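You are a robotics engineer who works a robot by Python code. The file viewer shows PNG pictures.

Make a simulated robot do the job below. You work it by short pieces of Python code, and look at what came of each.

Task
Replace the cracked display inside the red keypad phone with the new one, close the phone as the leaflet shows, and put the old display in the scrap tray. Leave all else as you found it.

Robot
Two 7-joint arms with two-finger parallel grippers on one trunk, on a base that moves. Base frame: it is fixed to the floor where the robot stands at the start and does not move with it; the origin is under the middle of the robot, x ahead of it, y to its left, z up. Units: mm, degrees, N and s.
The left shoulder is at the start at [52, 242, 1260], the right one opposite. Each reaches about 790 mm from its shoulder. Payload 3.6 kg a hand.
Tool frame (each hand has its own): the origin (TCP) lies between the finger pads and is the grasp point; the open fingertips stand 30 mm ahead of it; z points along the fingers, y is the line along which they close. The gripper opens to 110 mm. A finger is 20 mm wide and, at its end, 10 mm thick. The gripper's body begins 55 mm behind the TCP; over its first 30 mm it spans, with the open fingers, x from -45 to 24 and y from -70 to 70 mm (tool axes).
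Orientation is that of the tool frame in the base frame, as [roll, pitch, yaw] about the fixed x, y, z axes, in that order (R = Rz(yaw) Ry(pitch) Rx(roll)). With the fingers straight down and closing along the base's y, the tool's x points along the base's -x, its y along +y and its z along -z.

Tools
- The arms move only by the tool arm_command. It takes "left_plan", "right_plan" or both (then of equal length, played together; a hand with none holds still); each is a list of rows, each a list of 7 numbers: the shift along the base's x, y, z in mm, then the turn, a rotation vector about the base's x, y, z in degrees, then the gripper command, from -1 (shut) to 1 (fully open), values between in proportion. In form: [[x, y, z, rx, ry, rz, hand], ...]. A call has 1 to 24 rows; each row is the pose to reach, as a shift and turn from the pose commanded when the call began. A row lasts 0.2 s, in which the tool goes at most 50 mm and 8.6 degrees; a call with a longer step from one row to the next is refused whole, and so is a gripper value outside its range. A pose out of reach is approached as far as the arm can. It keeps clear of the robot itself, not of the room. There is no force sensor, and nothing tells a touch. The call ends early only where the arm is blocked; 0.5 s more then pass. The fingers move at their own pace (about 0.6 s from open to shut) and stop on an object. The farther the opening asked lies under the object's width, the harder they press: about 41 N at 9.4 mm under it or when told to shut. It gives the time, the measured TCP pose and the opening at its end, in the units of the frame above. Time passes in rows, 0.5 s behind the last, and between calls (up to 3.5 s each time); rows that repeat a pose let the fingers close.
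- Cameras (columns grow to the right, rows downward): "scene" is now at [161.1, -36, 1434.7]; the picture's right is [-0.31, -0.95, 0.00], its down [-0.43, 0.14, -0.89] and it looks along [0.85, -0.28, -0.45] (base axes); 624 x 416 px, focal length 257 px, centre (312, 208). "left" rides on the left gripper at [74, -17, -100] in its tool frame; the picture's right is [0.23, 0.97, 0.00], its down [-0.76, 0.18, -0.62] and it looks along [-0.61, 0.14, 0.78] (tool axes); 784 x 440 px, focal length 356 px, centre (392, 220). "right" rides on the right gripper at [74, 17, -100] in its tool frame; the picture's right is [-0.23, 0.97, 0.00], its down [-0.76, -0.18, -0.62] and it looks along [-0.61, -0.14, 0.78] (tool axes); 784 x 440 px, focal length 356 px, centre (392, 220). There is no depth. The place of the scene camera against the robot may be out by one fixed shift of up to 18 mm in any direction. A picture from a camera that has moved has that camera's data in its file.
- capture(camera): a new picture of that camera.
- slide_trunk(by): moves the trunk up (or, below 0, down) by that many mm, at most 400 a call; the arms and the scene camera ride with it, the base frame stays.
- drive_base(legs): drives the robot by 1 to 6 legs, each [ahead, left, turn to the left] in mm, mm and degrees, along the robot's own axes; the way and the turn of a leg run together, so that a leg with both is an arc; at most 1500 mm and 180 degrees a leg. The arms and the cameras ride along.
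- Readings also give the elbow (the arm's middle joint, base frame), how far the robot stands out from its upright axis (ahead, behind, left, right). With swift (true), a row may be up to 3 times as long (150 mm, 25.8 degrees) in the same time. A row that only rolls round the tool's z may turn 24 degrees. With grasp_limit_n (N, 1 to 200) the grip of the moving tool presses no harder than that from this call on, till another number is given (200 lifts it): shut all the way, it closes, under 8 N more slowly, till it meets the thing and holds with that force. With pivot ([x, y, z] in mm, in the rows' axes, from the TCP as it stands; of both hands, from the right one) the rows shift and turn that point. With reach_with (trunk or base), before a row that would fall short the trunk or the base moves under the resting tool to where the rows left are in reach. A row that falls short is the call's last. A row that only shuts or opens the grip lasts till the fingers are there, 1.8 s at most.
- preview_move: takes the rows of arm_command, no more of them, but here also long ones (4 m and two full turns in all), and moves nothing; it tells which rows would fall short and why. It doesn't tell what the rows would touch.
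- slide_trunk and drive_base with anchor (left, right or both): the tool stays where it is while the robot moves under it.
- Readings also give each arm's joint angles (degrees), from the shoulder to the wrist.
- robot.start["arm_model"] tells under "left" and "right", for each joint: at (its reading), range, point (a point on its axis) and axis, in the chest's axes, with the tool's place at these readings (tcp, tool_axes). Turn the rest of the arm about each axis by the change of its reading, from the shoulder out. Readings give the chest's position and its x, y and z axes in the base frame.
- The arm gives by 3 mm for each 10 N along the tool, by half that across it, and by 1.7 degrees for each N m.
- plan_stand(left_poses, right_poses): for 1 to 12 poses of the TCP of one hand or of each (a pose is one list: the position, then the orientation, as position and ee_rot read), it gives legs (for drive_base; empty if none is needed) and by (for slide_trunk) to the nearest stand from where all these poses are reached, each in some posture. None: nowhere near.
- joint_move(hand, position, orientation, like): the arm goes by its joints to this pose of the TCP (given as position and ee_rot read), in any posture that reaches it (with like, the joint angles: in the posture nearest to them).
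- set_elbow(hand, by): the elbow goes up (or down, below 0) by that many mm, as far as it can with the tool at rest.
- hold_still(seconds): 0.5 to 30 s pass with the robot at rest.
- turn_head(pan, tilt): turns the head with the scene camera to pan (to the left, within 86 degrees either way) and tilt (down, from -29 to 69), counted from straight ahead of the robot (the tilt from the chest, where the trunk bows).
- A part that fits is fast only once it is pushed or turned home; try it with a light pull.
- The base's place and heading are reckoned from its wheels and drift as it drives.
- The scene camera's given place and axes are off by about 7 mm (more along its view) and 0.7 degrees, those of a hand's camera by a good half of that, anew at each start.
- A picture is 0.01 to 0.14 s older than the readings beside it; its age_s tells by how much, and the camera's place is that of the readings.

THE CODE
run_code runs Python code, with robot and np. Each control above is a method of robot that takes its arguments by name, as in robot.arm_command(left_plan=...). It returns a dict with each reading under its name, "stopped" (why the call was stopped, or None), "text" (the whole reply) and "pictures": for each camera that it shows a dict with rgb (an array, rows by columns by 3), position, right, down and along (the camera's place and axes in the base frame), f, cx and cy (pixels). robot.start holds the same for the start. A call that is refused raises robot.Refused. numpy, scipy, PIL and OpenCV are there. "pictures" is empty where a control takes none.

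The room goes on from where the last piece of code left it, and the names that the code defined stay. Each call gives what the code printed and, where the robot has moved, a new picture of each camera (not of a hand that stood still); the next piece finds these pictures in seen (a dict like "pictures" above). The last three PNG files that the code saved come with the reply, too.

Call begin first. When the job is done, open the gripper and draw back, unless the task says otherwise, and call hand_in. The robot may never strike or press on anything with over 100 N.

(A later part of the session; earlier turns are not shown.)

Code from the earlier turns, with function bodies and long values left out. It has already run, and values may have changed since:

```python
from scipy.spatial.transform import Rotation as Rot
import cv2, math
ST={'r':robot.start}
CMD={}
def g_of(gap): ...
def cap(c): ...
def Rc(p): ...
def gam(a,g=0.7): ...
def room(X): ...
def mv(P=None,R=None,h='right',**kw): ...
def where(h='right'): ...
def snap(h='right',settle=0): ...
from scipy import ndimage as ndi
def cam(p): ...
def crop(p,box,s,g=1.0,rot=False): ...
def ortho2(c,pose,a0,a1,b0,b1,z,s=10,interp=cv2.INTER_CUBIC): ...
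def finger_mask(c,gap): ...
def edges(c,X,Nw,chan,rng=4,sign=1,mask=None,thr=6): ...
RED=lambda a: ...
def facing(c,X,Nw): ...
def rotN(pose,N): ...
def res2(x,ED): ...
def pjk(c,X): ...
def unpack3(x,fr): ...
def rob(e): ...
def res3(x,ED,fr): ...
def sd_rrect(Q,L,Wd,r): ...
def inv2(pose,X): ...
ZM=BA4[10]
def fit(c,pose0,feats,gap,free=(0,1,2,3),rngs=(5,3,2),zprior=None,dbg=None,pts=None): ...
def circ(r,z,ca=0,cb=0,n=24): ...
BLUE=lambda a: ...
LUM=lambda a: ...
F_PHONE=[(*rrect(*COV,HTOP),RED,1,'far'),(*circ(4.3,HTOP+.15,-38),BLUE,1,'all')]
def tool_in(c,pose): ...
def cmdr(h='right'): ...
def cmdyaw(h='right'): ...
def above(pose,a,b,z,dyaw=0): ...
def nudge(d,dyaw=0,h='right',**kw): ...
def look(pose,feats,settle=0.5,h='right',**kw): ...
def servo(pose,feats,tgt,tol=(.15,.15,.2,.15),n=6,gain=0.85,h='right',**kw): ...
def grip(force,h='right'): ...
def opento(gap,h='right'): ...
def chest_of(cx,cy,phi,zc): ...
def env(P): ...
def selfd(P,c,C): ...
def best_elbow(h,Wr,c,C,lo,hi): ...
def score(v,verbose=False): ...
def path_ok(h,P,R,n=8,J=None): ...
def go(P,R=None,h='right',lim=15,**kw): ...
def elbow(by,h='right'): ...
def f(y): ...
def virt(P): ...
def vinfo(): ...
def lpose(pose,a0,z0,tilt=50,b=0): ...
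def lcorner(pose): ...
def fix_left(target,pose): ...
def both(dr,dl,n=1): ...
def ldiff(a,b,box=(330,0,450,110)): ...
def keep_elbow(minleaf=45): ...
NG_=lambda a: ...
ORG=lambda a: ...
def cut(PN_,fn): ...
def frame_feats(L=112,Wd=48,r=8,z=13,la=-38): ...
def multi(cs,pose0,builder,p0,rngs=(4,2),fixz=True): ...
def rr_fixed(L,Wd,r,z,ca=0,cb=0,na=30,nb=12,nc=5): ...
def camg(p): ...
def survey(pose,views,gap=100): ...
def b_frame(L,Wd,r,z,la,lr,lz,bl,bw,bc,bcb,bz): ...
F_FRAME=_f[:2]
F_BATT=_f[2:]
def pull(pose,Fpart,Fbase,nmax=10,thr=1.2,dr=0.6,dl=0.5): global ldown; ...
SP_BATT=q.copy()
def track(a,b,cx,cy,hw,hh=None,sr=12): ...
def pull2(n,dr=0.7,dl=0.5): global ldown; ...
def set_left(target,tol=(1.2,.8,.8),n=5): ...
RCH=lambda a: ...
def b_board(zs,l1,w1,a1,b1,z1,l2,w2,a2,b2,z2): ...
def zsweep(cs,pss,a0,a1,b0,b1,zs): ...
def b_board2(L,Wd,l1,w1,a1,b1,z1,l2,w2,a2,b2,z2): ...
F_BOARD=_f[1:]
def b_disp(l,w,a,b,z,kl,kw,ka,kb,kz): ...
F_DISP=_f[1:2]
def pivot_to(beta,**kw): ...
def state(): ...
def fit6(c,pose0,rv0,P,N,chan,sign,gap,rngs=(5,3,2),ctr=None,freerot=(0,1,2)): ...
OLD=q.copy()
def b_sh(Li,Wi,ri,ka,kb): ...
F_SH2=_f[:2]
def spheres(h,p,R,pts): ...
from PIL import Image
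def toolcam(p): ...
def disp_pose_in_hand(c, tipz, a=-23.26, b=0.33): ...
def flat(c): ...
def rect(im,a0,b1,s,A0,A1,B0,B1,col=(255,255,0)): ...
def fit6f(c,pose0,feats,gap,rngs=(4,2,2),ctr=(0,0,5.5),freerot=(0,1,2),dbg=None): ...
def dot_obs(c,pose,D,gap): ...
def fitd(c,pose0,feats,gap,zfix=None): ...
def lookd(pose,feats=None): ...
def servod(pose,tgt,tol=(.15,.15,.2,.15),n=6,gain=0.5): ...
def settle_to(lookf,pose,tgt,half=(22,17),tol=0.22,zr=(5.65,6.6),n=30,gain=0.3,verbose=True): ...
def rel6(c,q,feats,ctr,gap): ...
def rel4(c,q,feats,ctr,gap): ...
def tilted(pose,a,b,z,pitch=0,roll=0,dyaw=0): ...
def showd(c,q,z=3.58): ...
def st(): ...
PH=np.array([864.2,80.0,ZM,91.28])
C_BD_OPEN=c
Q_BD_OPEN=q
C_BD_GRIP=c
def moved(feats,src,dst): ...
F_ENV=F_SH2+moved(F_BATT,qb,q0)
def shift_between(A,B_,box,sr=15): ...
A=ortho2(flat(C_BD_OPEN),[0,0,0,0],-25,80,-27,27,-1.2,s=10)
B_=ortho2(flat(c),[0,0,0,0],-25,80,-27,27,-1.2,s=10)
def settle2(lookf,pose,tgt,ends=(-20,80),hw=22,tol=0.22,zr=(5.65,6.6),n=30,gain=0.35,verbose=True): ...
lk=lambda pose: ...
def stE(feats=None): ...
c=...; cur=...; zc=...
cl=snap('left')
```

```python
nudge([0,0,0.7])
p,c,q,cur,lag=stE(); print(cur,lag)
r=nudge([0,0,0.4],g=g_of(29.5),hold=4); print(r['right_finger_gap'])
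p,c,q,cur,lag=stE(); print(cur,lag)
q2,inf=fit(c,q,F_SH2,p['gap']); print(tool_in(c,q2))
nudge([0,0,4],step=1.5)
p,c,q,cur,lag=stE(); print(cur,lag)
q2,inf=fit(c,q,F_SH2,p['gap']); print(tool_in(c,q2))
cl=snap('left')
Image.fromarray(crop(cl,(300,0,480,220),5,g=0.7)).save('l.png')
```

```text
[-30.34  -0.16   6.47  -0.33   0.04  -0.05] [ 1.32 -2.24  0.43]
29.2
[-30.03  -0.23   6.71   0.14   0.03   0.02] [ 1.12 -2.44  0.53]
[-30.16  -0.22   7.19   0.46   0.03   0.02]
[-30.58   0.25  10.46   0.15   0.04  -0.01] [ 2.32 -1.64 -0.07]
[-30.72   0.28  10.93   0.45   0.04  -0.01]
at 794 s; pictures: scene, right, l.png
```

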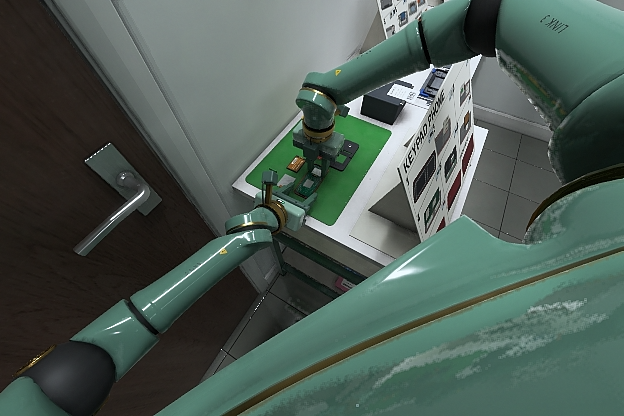

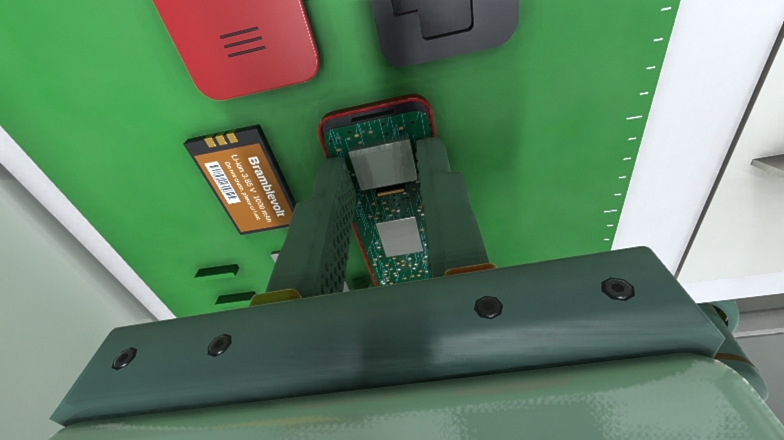

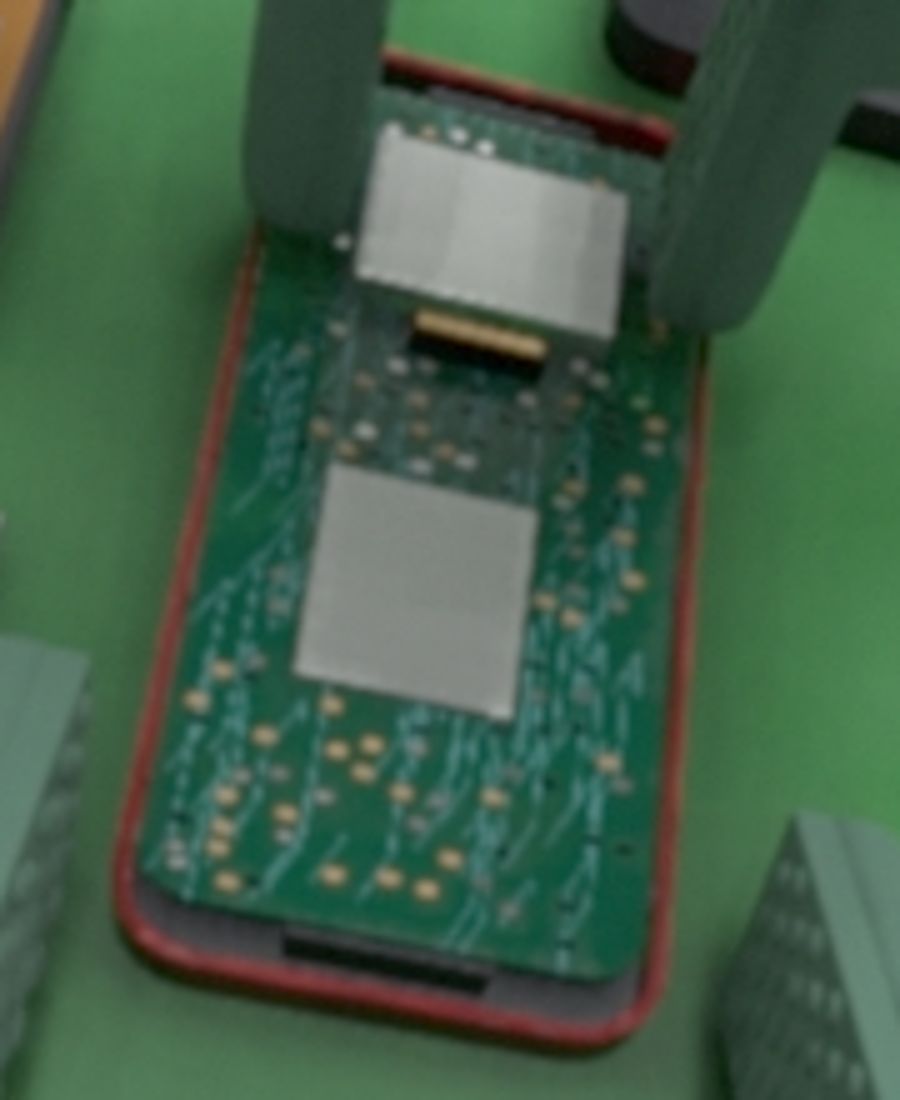

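```python
nudge([0,0,12],step=6)
mv(g=g_of(70),hold=3,grasp_limit_n=30)
VV=[]
for (a,b,z,dy) in [(-23,0,22,0),(-12,0,25,40),(-12,0,25,0)]:
    keep_elbow()
    go(*above(PH,a,b,z,dy),step=12)
    p,c,q,inf=look(PH,F_SH2); VV.append((c,q)); print(q,inf)
    print(' board',rel6(c,q,F_BOARD,(-0.2,.37,4.9),p['gap']),rel4(c,q,F_BOARD,(-0.2,.37,4.9),p['gap']))
ims=[]
for v in VV:
    im=gam(ortho2(*v,-60,60,-27,27,4.9,s=11),0.6).copy(); rect(im,-60,27,11,-50,50,-22.3,22.3); ims.append(im)
Image.fromarray(np.vstack(ims)).save('o.png')
BOARD_BACK=VV
```

```text
[863.82  79.42 803.6   90.95] {'n': 103, 'rms': 0.12, 'sd': array([0.04, 0.07, 0.13, 0.07])}
 board (array([-0.43, -0.12,  5.  , -0.14,  0.03,  0.08]), 88, 0.02, array([0.04, 0.16, 0.26, 0.37, 0.18, 0.06])) (array([-0.4 , -0.13,  4.97,  0.1 ]), 88, 0.05)
[863.96  79.58 803.48  91.1 ] {'n': 90, 'rms': 0.12, 'sd': array([0.05, 0.06, 0.14, 0.08])}
 board (array([-0.18, -0.1 ,  4.55, -0.36, -0.33, -0.04]), 87, 0.02, array([0.06, 0.12, 0.25, 0.4 , 0.22, 0.07])) (array([-0.31, -0.15,  4.8 ,  0.03]), 88, 0.12)
[864.1   79.53 803.24  90.9 ] {'n': 102, 'rms': 0.11, 'sd': array([0.04, 0.06, 0.12, 0.07])}
 board (array([-0.34, -0.15,  4.85, -0.36, -0.1 ,  0.07]), 88, 0.03, array([0.04, 0.12, 0.24, 0.42, 0.19, 0.06])) (array([-0.42, -0.12,  5.  ,  0.05]), 88, 0.11)
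at 801 s; pictures: scene, right, o.png
```

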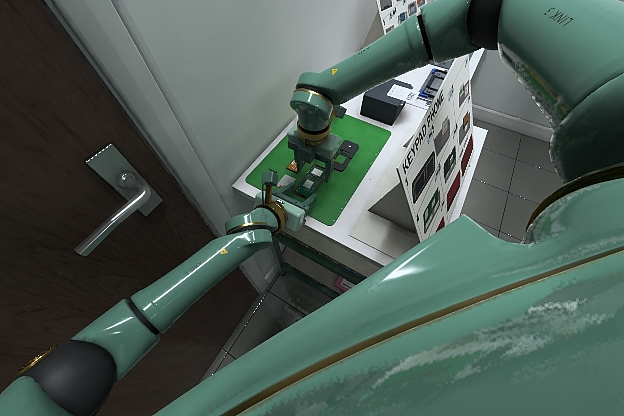

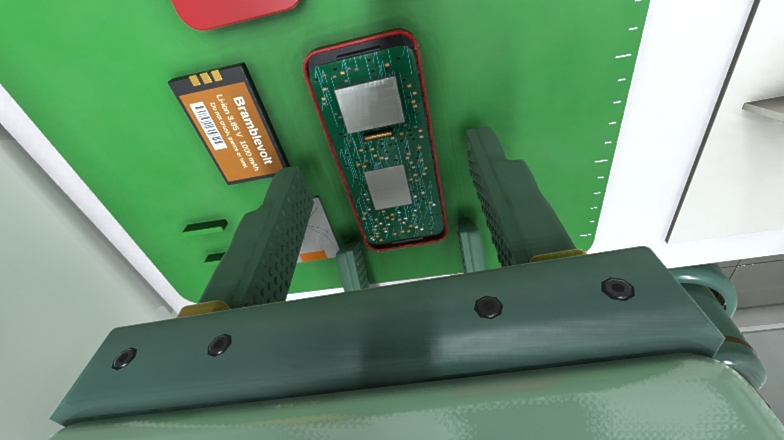

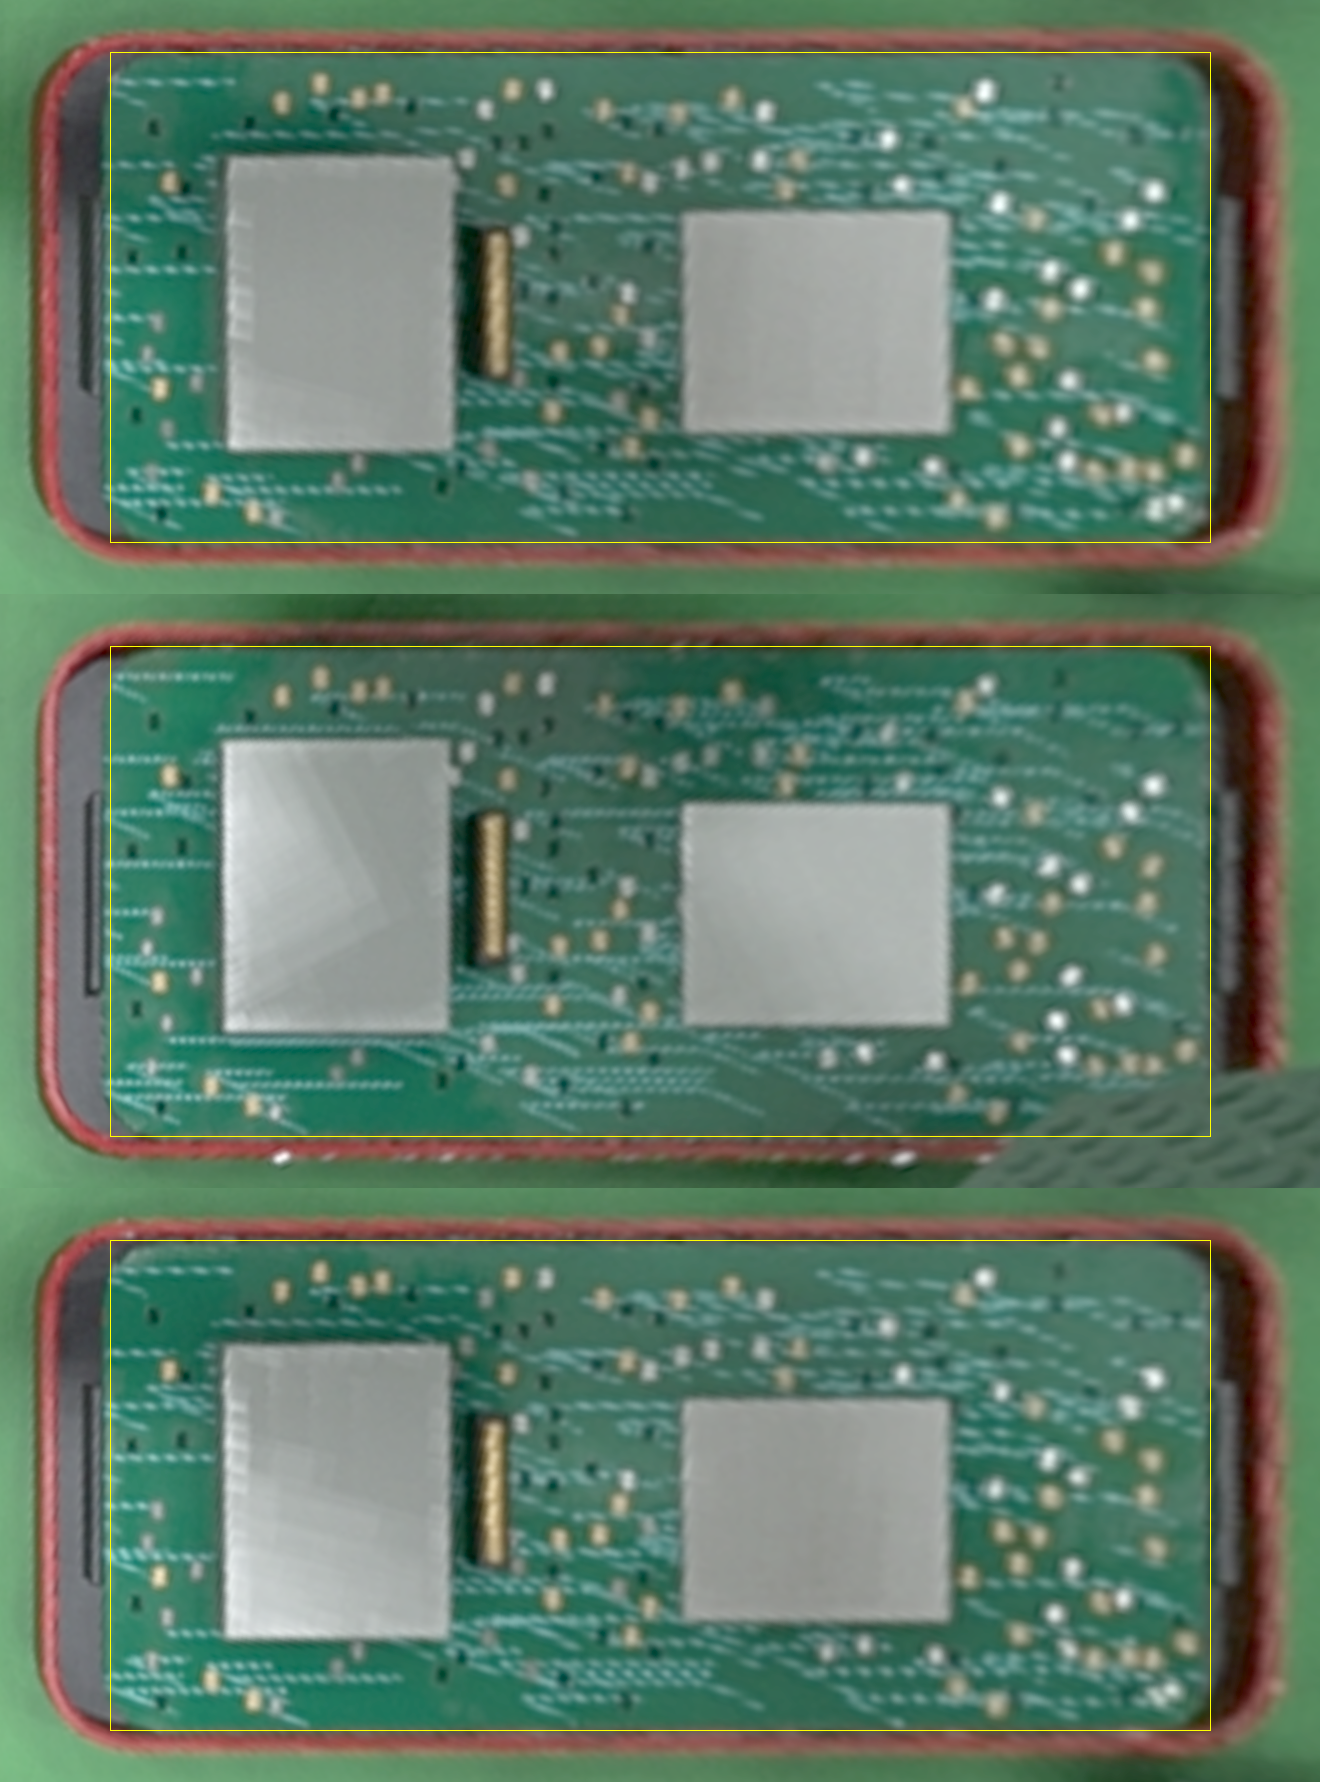

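```python
PH=np.array([863.95,79.5,ZM,90.95])
print([(len(f[0]),f[0].min(0).round(2),f[0].max(0).round(2),f[3],f[4]) for f in F_FRAME])
FR=np.array([831.45,-44.78,ZM-5.5,89.96])
elbow(50)
go(*above(FR,-1,0,36),step=12,lim=10)
elbow(30)
where('right')
p,c,q,inf=look(FR,F_FRAME); print(q,inf,tool_in(c,q))
FR_V=(c,q)
im=gam(ortho2(c,q,-62,62,-30,30,12.9,s=11),0.55).copy(); rect(im,-62,30,11,-56,56,-24,24)
Image.fromarray(im).save('o.png')
```

```text
[(88, array([-55.85, -23.92,  12.9 ]), array([55.85, 23.92, 12.9 ]), 1, 'far'), (24, array([-41.78,  -3.9 ,  12.66]), array([-33.97,   3.9 ,  12.66]), 1, 'all')]
right [863.1  69.4 859.2] rpy [-0.1  0.1 91.4] gap 69.3 J [107.2, 31.8, -144.1, 92.8, -92.2, 48.8, 99.3] {'leaf': 82, 'wall': 126, 'handle': 249, 'table': 107, 'box': 179}
elbow [ 670.8   18.1 1258. ]
right [831.4 -43.9 863.3] rpy [-0.2  0.  90.1] gap 69.3 J [104.6, 43.1, -142.6, 79.7, -85.0, 53.5, 73.5] {'leaf': 51, 'wall': 160, 'handle': 369, 'table': 113, 'box': 85}
elbow [ 616.4   -6.8 1246.2]
right [831.4 -43.9 863.3] rpy [-0.2  0.  90.1] gap 69.3 J [104.6, 43.1, -142.6, 79.7, -85.0, 53.5, 73.5] {'leaf': 51, 'wall': 160, 'handle': 369, 'table': 113, 'box': 85}
[831.45 -44.78 797.96  89.96] {'n': 0, 'rms': nan, 'sd': array([0., 0., 0., 0.])} [ 0.81  0.81 35.96  0.09 -0.11 -0.08]
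at 807 s; pictures: scene, right, o.png
```

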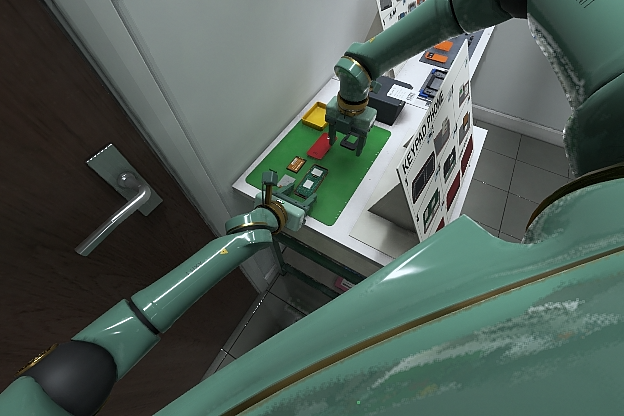

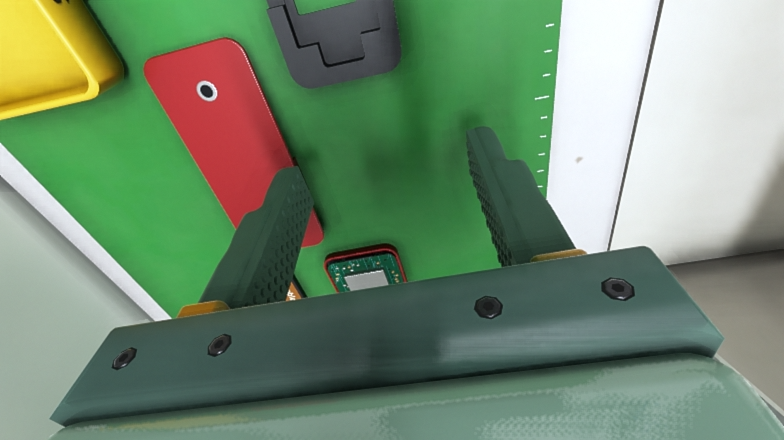

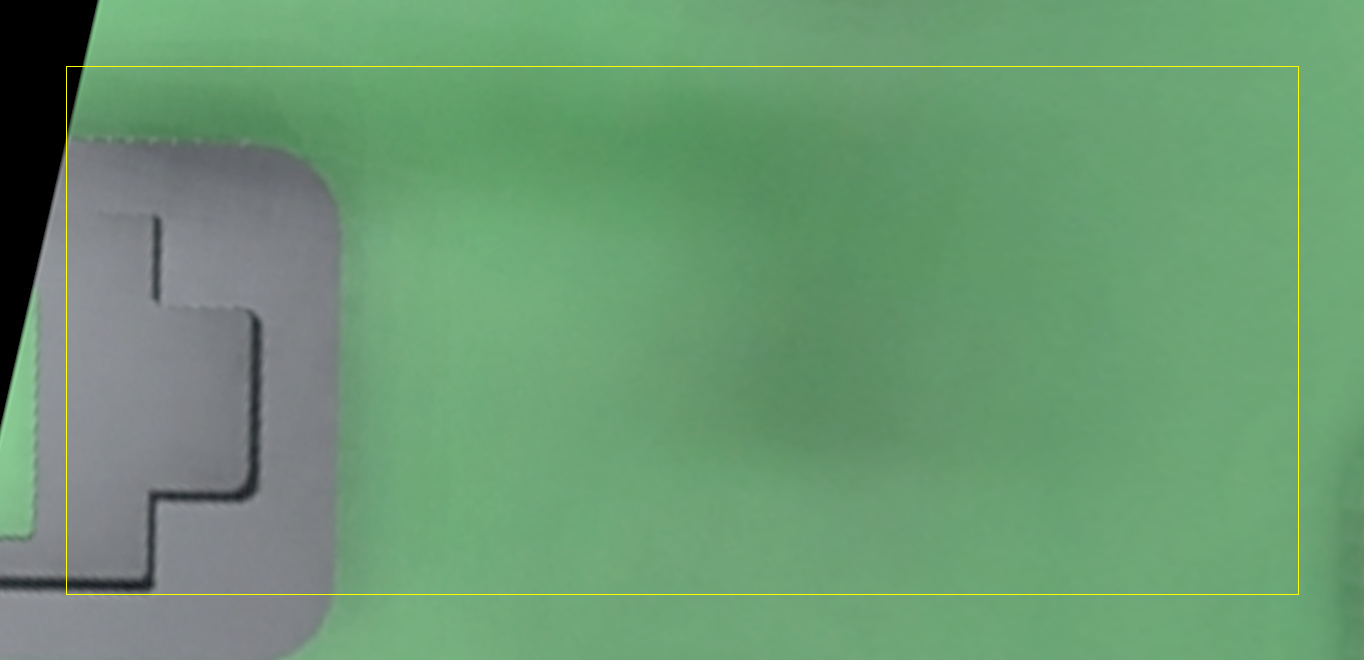

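```python
print(ST['r']['text'][:900] if 'text' in ST['r'] else '')
q,inf=fit(c,[838,-131.5,ZM-5.5,88.5],F_FRAME,69.3,free=(0,1,3)); print(q,inf)
for nm,ps,fe in (('cover',[902,-48,ZM-8,90],F_PHONE),('shell',PH,F_SH2)):
    print(nm,fit(c,ps,fe,69.3,rngs=(8,5,3,2)))
s=cap('scene') if False else robot.capture(camera='scene')['pictures']['scene']
Image.fromarray(crop(s,(230,50,470,250),5)).save('s.png')
cl=snap('left')
Image.fromarray(np.asarray(cl['rgb'])).save('l.png')
```

```text
time_s: 806.5
left_position: [873.5, -26.2, 827.3]
left_ee_rot: [179.8, -62.0, -100.4]
left_finger_gap: 55.4
left_joint angles: [44.0, 1.2, -81.6, 72.1, 16.5, -24.0, -142.5]
left_elbow: [990.4, 408.2, 989.5]
right_position: [805.7, -208.7, 863.2]
right_ee_rot: [-179.9, 0.0, -101.4]
right_finger_gap: 69.3
right_joint angles: [104.5, 43.1, -142.5, 79.7, -85.1, 53.6, 73.5]
right_elbow: [602.7, -129.6, 1246.2]
trunk travel left (down, up): [-348.0, 415.0]
robot x, y, heading: [656.3, 402.1, -39.8]
stands out: [565.0, 306.0, 298.0, 518.0]
chest position: [683.9, 375.0, 1237.2]
chest axes: [[0.7647, -0.6355, -0.1069], [0.6392, 0.7691, 0.0002], [0.0821, -0.0685, 0.9943]]
head pan, tilt: [-31.9, 58.0]
[ 837.38 -131.86  797.96   88.95] {'n': 29, 'rms': 0.12, 'sd': array([0.19, 0.05, 0.29])}
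cover (array([904.74, -46.48, 790.92,  87.43]), {'n': 81, 'rms': 0.01, 'sd': array([0.81, 0.34, 1.11, 0.1 ])})
shell (array([864.69,  82.03, 802.6 ,  91.27]), {'n': 33, 'rms': 0.04, 'sd': array([0.44, 0.64, 0.7 , 0.54])})
at 807 s; pictures: s.png, l.png
```

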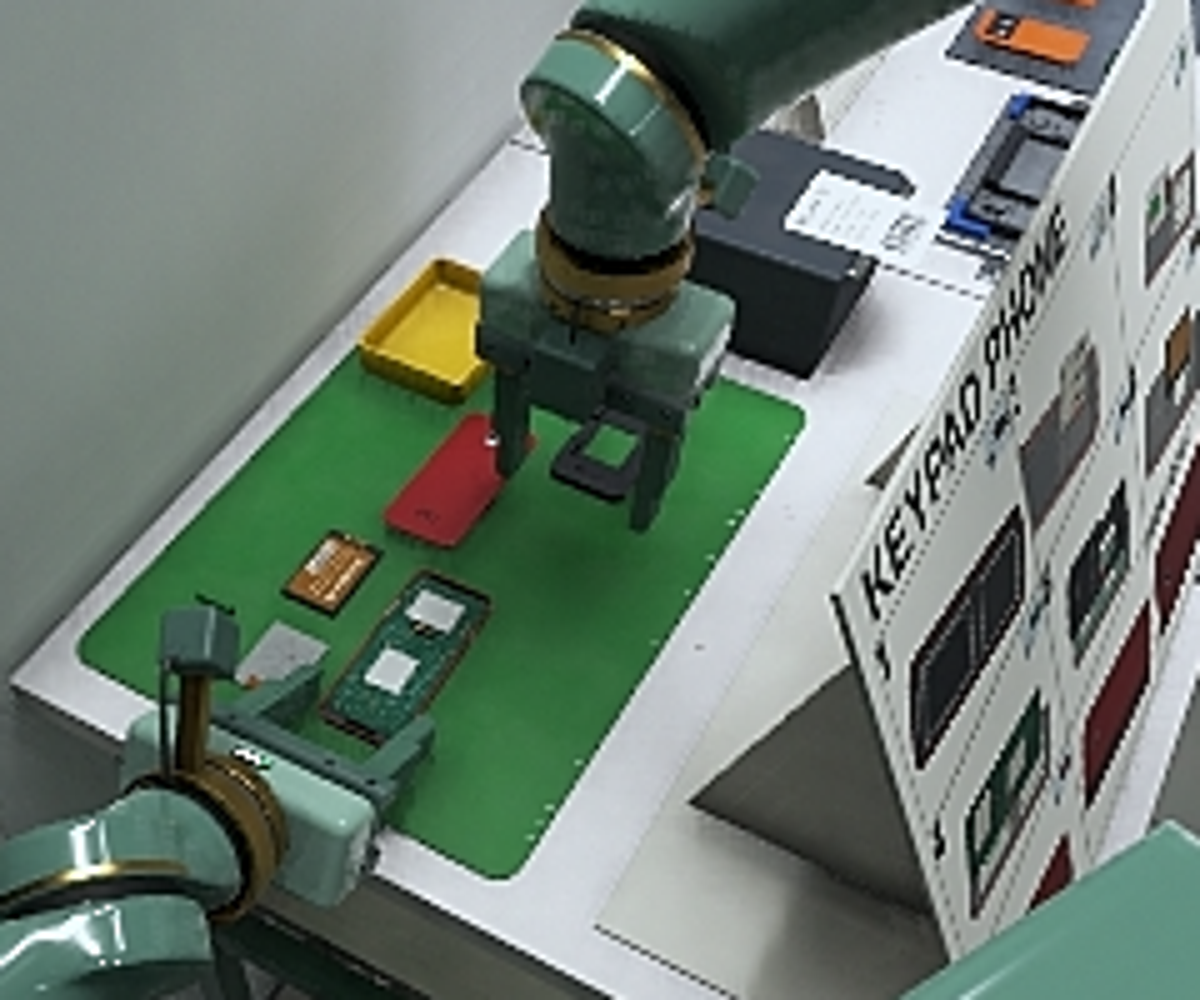

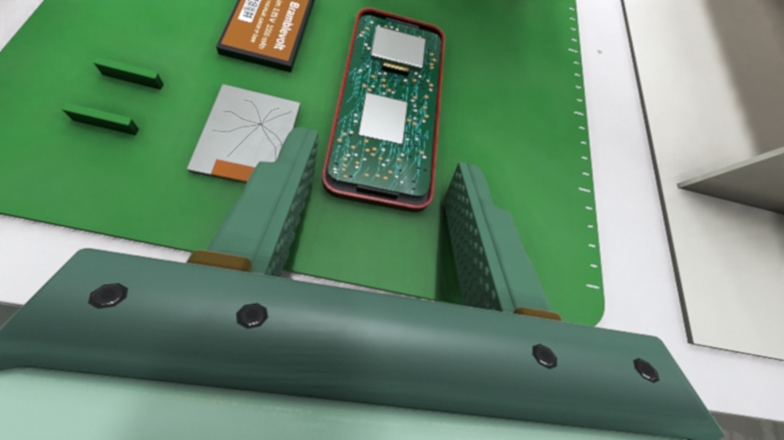

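```python
FR=np.array(q)
for a in (-1,20,33,44):
    P_,R_=above(FR,a,0,36); print(a,path_ok('right',P_,R_))
    P_,R_=above(FR,a,0,7); print(a,path_ok('right',P_,R_))
```

```text
-1 (np.float64(0.00012182449715075704), {'leaf': 43, 'wall': 151, 'handle': 380, 'table': 112, 'box': 51}, array([  94.87,   40.08, -136.06,   51.61,  -74.51,   63.72,   46.71]))
-1 (np.float64(0.00018074771194048593), {'leaf': 24, 'wall': 151, 'handle': 380, 'table': 83, 'box': 26}, array([  89.21,   37.8 , -133.98,   45.73,  -72.69,   62.38,   44.49]))
20 (np.float64(7.069531897943054e-05), {'leaf': 46, 'wall': 151, 'handle': 377, 'table': 112, 'box': 56}, array([  97.53,   41.17, -137.64,   59.18,  -76.82,   60.85,   53.62]))
20 (np.float64(0.00010141596062429288), {'leaf': 29, 'wall': 151, 'handle': 377, 'table': 83, 'box': 27}, array([  92.12,   39.23, -135.8 ,   54.16,  -75.2 ,   59.03,   52.03]))
33 (np.float64(5.497908645549618e-05), {'leaf': 47, 'wall': 150, 'handle': 375, 'table': 112, 'box': 58}, array([  98.94,   41.55, -138.54,   63.26,  -78.22,   59.35,   57.63]))
33 (np.float64(7.341391382002659e-05), {'leaf': 32, 'wall': 150, 'handle': 376, 'table': 83, 'box': 31}, array([  93.63,   39.74, -136.83,   58.56,  -76.72,   57.32,   56.33]))
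44 (np.float64(4.812720606776208e-05), {'leaf': 49, 'wall': 150, 'handle': 374, 'table': 112, 'box': 62}, array([ 100.03,   41.73, -139.26,   66.44,  -79.4 ,   58.21,   60.93]))
44 (np.float64(5.574920950403921e-05), {'leaf': 34, 'wall': 150, 'handle': 374, 'table': 83, 'box': 36}, array([  94.79,   40.  , -137.65,   61.95,  -77.99,   56.03,   59.82]))
at 807 s; pictures: none, as the robot has not moved
```

```python
def go_checked(P,R=None,seg=30,h='right',**kw):
    P0=cmdr(h); R0=CMD[h][1]; R=R0 if R is None else R; n=max(1,int(np.ceil(np.linalg.norm(P-P0)/seg)))
    rv=(R*R0.inv()).as_rotvec()
    for i in range(1,n+1):
        go(P0+(P-P0)*i/n,Rot.from_rotvec(rv*i/n)*R0,h=h,**kw)
        e=room(ST['r'][h+'_position'])-cmdr(h)
        if abs(e).max()>4: print('dev',e)
go_checked(*above(FR,-1,0,44),step=8)
where('right')
p,c,q,inf=look(FR,F_FRAME); print(q,inf,tool_in(c,q))
FR_V=(c,q)
im=gam(ortho2(c,q,-62,62,-30,30,12.9,s=11),0.55).copy(); rect(im,-62,30,11,-56,56,-24,24)
Image.fromarray(im).save('o.png')
```

```text
dev [-0.96  4.26  0.64]
right [ 836.4 -128.6  872.6] rpy [-0.1 -0.3 89.2] gap 69.3 J [93.4, 44.0, -126.5, 55.2, -85.8, 68.1, 49.1] {'leaf': 38, 'wall': 153, 'handle': 445, 'table': 120, 'box': 58}
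[ 837.25 -131.5   797.45   88.84] {'n': 95, 'rms': 0.01, 'sd': array([0.04, 0.07, 0.14, 0.06])} [ 3.08  0.83 44.78  0.34 -0.09 -0.25]
at 810 s; pictures: scene, right, o.png
```

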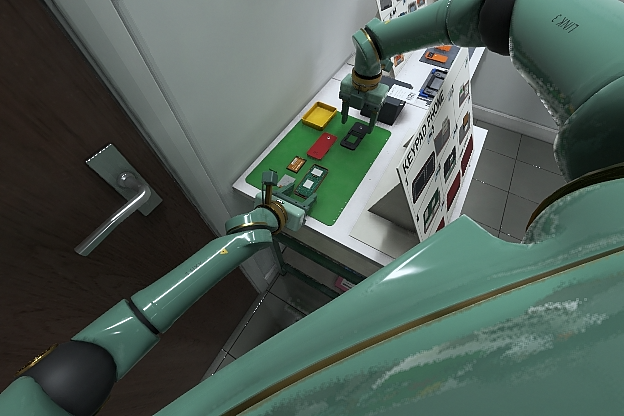

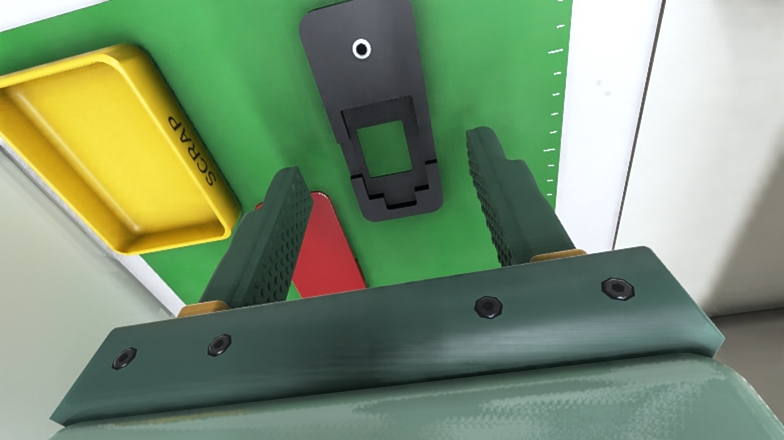

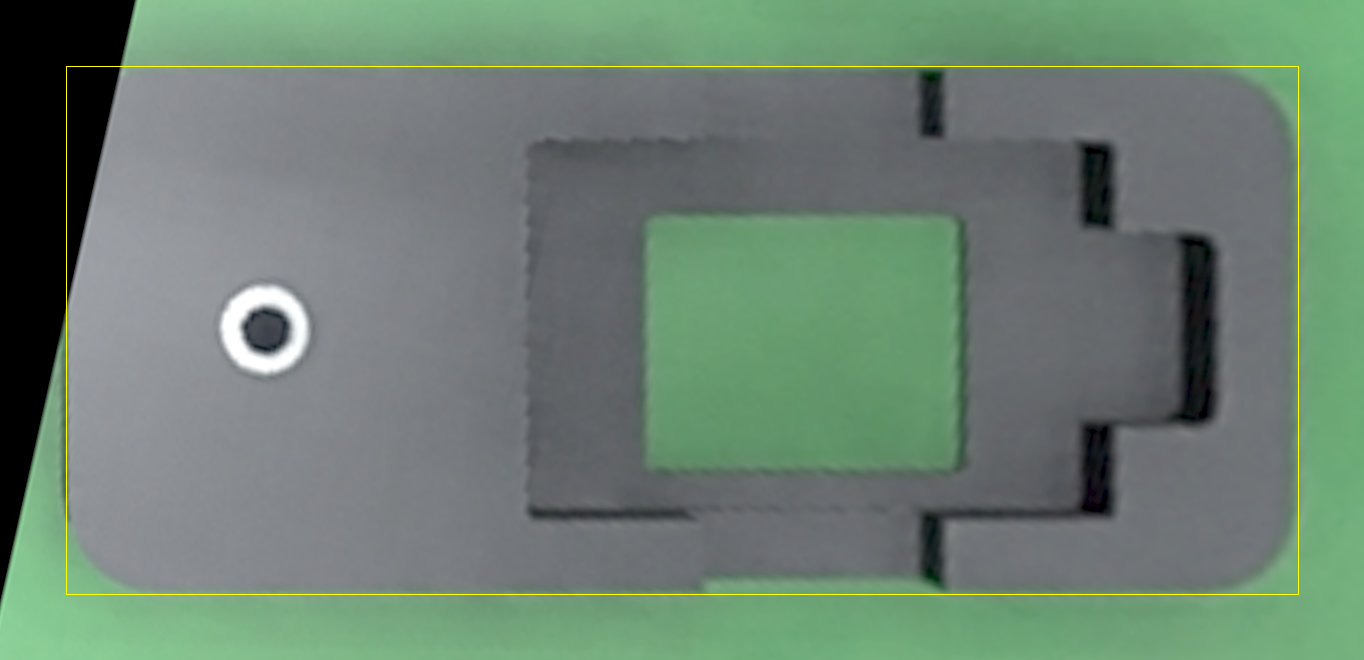

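```python
TRAY_V=c
FR=np.array(q); cur=tool_in(c,q)
mv(g=g_of(58),hold=2)
elbow(40)
nudge(rotN(q,np.array([-1,0,18])-cur[:3]),-0.3,step=6)
p,c,q,cur=servo(FR,F_FRAME,[-1,0,15,0],n=2,gain=0.7,tol=(.5,.5,1,.3))
nudge([0,0,10-cur[2]],step=3)
where('right')
p,c,q,cur=servo(FR,F_FRAME,[-1,0,7.1,0],n=5,gain=0.6,tol=(.7,.5,.4,.35))
where('right')
C_FR_OPEN=c; Q_FR_OPEN=q
```

```text
right [ 837. -129.  873.] rpy [-0.1 -0.2 89.2] gap 58.1 J [100.9, 39.0, -145.9, 55.9, -66.2, 60.1, 47.0] {'leaf': 55, 'wall': 153, 'handle': 439, 'table': 121, 'box': 58}
elbow [ 635.9   -0.3 1228.9]
  at [-2.12  0.96 17.97 -0.11  0.02 -0.25] 94 0.11
  at [-1.77  0.51 15.58 -0.11 -0.01 -0.27] 94 0.12
right [ 838.2 -134.7  837.9] rpy [-0.  -0.3 88.7] gap 58.1 J [89.9, 39.0, -132.0, 46.8, -75.3, 63.8, 45.0] {'leaf': 25, 'wall': 150, 'handle': 430, 'table': 87, 'box': 30}
  at [-1.87 -1.29 10.5  -0.11 -0.01 -0.23] 93 0.11
  at [-1.12  0.39  8.85 -0.09 -0.03 -0.25] 92 0.11
  at [-0.92 -0.85  7.28 -0.1  -0.01 -0.23] 93 0.01
  at [-1.02  0.32  7.75 -0.12 -0.04 -0.21] 92 0.1
  at [-0.89 -0.07  6.72 -0.12 -0.04 -0.21] 94 0.01
right [ 837.5 -133.3  834. ] rpy [-0.  -0.2 88.7] gap 58.1 J [88.3, 39.7, -128.7, 46.9, -78.5, 64.4, 45.6] {'leaf': 19, 'wall': 152, 'handle': 430, 'table': 82, 'box': 25}
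at 821 s; pictures: scene, right
```

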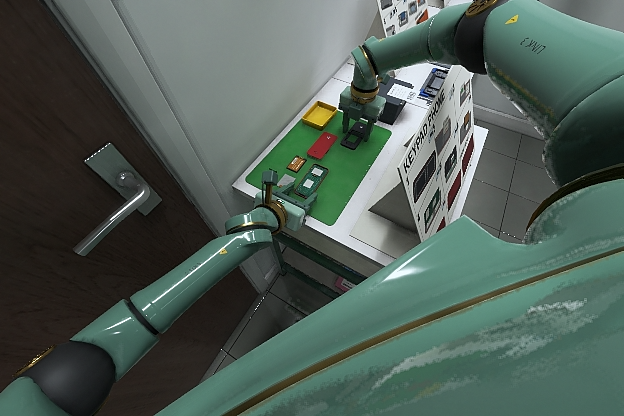

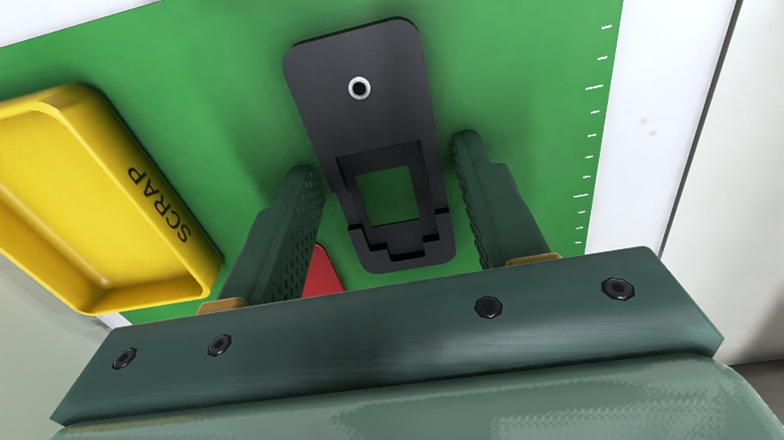

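```python
grip(25)
p,c,q,inf=look(FR,F_FRAME); print(q,inf,tool_in(c,q)); C_FR_GRIP=c; Q_FR_GRIP=q
nudge([0,0,5],step=2.5)
c1=snap('right',0.5); print(track(C_FR_GRIP,c1,359,88,18,18))
nudge([0,6,24],step=8)
c1=snap('right',0.5); print(track(C_FR_GRIP,c1,359,88,18,18))
nudge([0,0,3],h='left'); nudge([0,25,0],h='left',step=8)
print(lcorner(PH)); where('left')
go_checked(*above(PH,-30,0,32),step=8,seg=40,lim=10)
where('right')
c1=snap('right',0.5); print(track(C_FR_GRIP,c1,359,88,18,18))
```

```text
gap 47.5
[ 837.2  -131.78  796.99   88.94] {'n': 77, 'rms': 0.02, 'sd': array([0.05, 0.07, 0.11, 0.07])} [-0.36 -0.1   6.77  0.27 -0.16  0.02]
[ 0.02 -0.  ]
[-0.01  0.01]
[73.37  0.53  5.63]
left [861.9 174.6 832. ] rpy [ 0.2 62.  91.1] gap 55.4 J [42.5, 6.4, -80.9, 80.5, 16.0, -27.5, -141.1] {'leaf': 102, 'wall': 79, 'handle': 61, 'table': 38, 'box': 410}
right [863.1  52.2 865.4] rpy [ 0.   0.1 91.1] gap 47.5 J [96.0, 41.6, -124.1, 90.0, -108.0, 65.5, 91.3] {'leaf': 53, 'wall': 125, 'handle': 265, 'table': 113, 'box': 166}
[-0.01 -0.04]
at 836 s; pictures: scene, right, left
```

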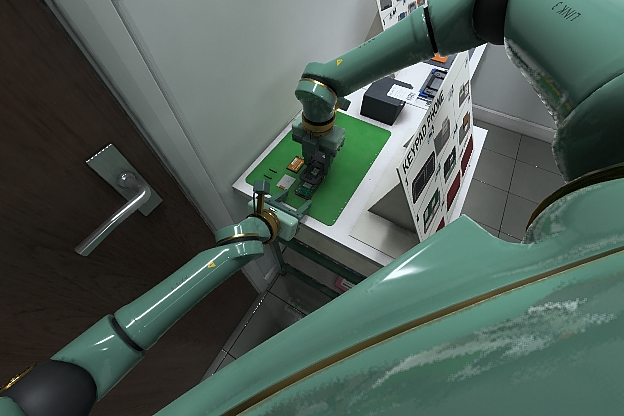

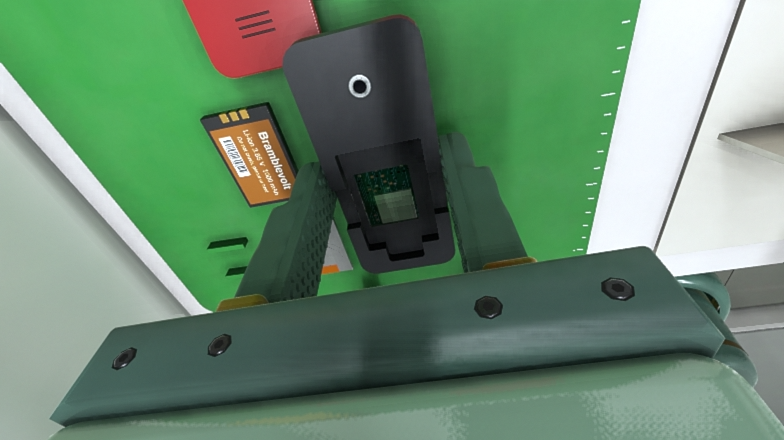

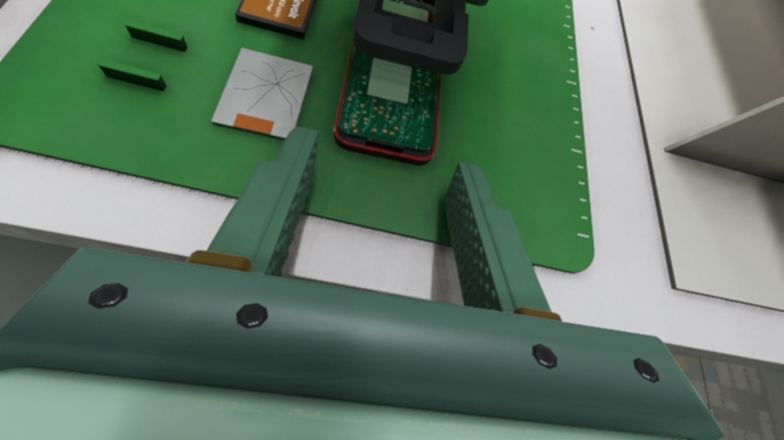

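```python
rels=[]
for c0,q0 in (BOARD_BACK[0],BOARD_BACK[2]):
    qb,inf=fit(c0,SP_BATT,F_BATT,69.3); 
    qb2,inf2=fit(c0,[qb[0],qb[1],q0[2]+(795.87-ZM),qb[3]],F_BATT,69.3,free=(0,1,3))
    qo,info=fit(c0,[OLD[0],OLD[1]-2,q0[2]+(801.92-ZM),OLD[3]],F_DISP,69.3,free=(0,1,3))
    print('batt',inv2(q0,qb[:3]),qb[3]-q0[3],inf['n'],'| zfix',inv2(q0,qb2[:3]),qb2[3]-q0[3],inf2['n'],'| old',inv2(q0,qo[:3]),qo[3]-q0[3],info['n'])
    rels.append((qb,q0))
c0,q0=BOARD_BACK[2]; qb=rels[1][0]
qbd,inf=fit(c0,q0,F_BOARD,69.3)
F_LOW=moved([F_BOARD[1]],qbd,q0)
F_B2=moved(F_BATT,qb,q0)
cg=cam(c1); cg['gap']=47.5
qg,inf=fit(cg,disp_pose_in_hand(cg,6.77,-0.36,-0.1),F_FRAME,47.5); print('in hand',tool_in(cg,qg),inf)
go(*above(PH,-1.5,0,32),step=8)
go(*above(PH,-1.5,0,17),step=5)
p,c,q,inf=look(PH,F_B2); print(tool_in(c,q),q,inf)
q2,inf=fit(c,q,F_B2+F_LOW,47.5); print(tool_in(c,q2),q2,inf)
qg,inf=fit(c,disp_pose_in_hand(c,6.77,-0.36,-0.1),F_FRAME,47.5); print('in hand',tool_in(c,qg),inf)
cl=snap('left')
Image.fromarray(crop(cl,(290,0,490,180),5,g=0.7)).save('l.png')
Image.fromarray(crop(c,(240,0,500,300),4,g=0.7)).save('r.png')
```

```text
batt [-43.96 -64.61  -7.2 ] -0.9629566843942854 34 | zfix [-43.84 -64.83  -7.59] -0.9607533119187792 34 | old [ 59.02 -58.68  -1.54] -0.8111232228442873 23
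batt [-43.87 -64.68  -7.29] -0.9613114897373265 48 | zfix [-43.78 -64.86  -7.59] -0.938722541781388 48 | old [ 59.22 -58.63  -1.54] -0.7480621870668642 17
in hand [-0.39 -0.12  6.83  0.23 -0.04  0.04] {'n': 73, 'rms': 0.01, 'sd': array([0.05, 0.08, 0.12, 0.07])}
[-0.4   1.75 18.54  0.16  0.01  0.05] [864.16  79.7  802.28  90.95] {'n': 52, 'rms': 0.01, 'sd': array([0.18, 0.2 , 0.26, 0.16])}
[-0.34  1.6  18.26  0.17  0.01  0.05] [864.01  79.64 802.55  90.94] {'n': 82, 'rms': 0.11, 'sd': array([0.09, 0.1 , 0.15, 0.07])}
in hand [-0.38 -0.08  6.82  0.3   0.01  0.05] {'n': 77, 'rms': 0.12, 'sd': array([0.06, 0.07, 0.11, 0.08])}
at 838 s; pictures: scene, right, l.png, r.png
```

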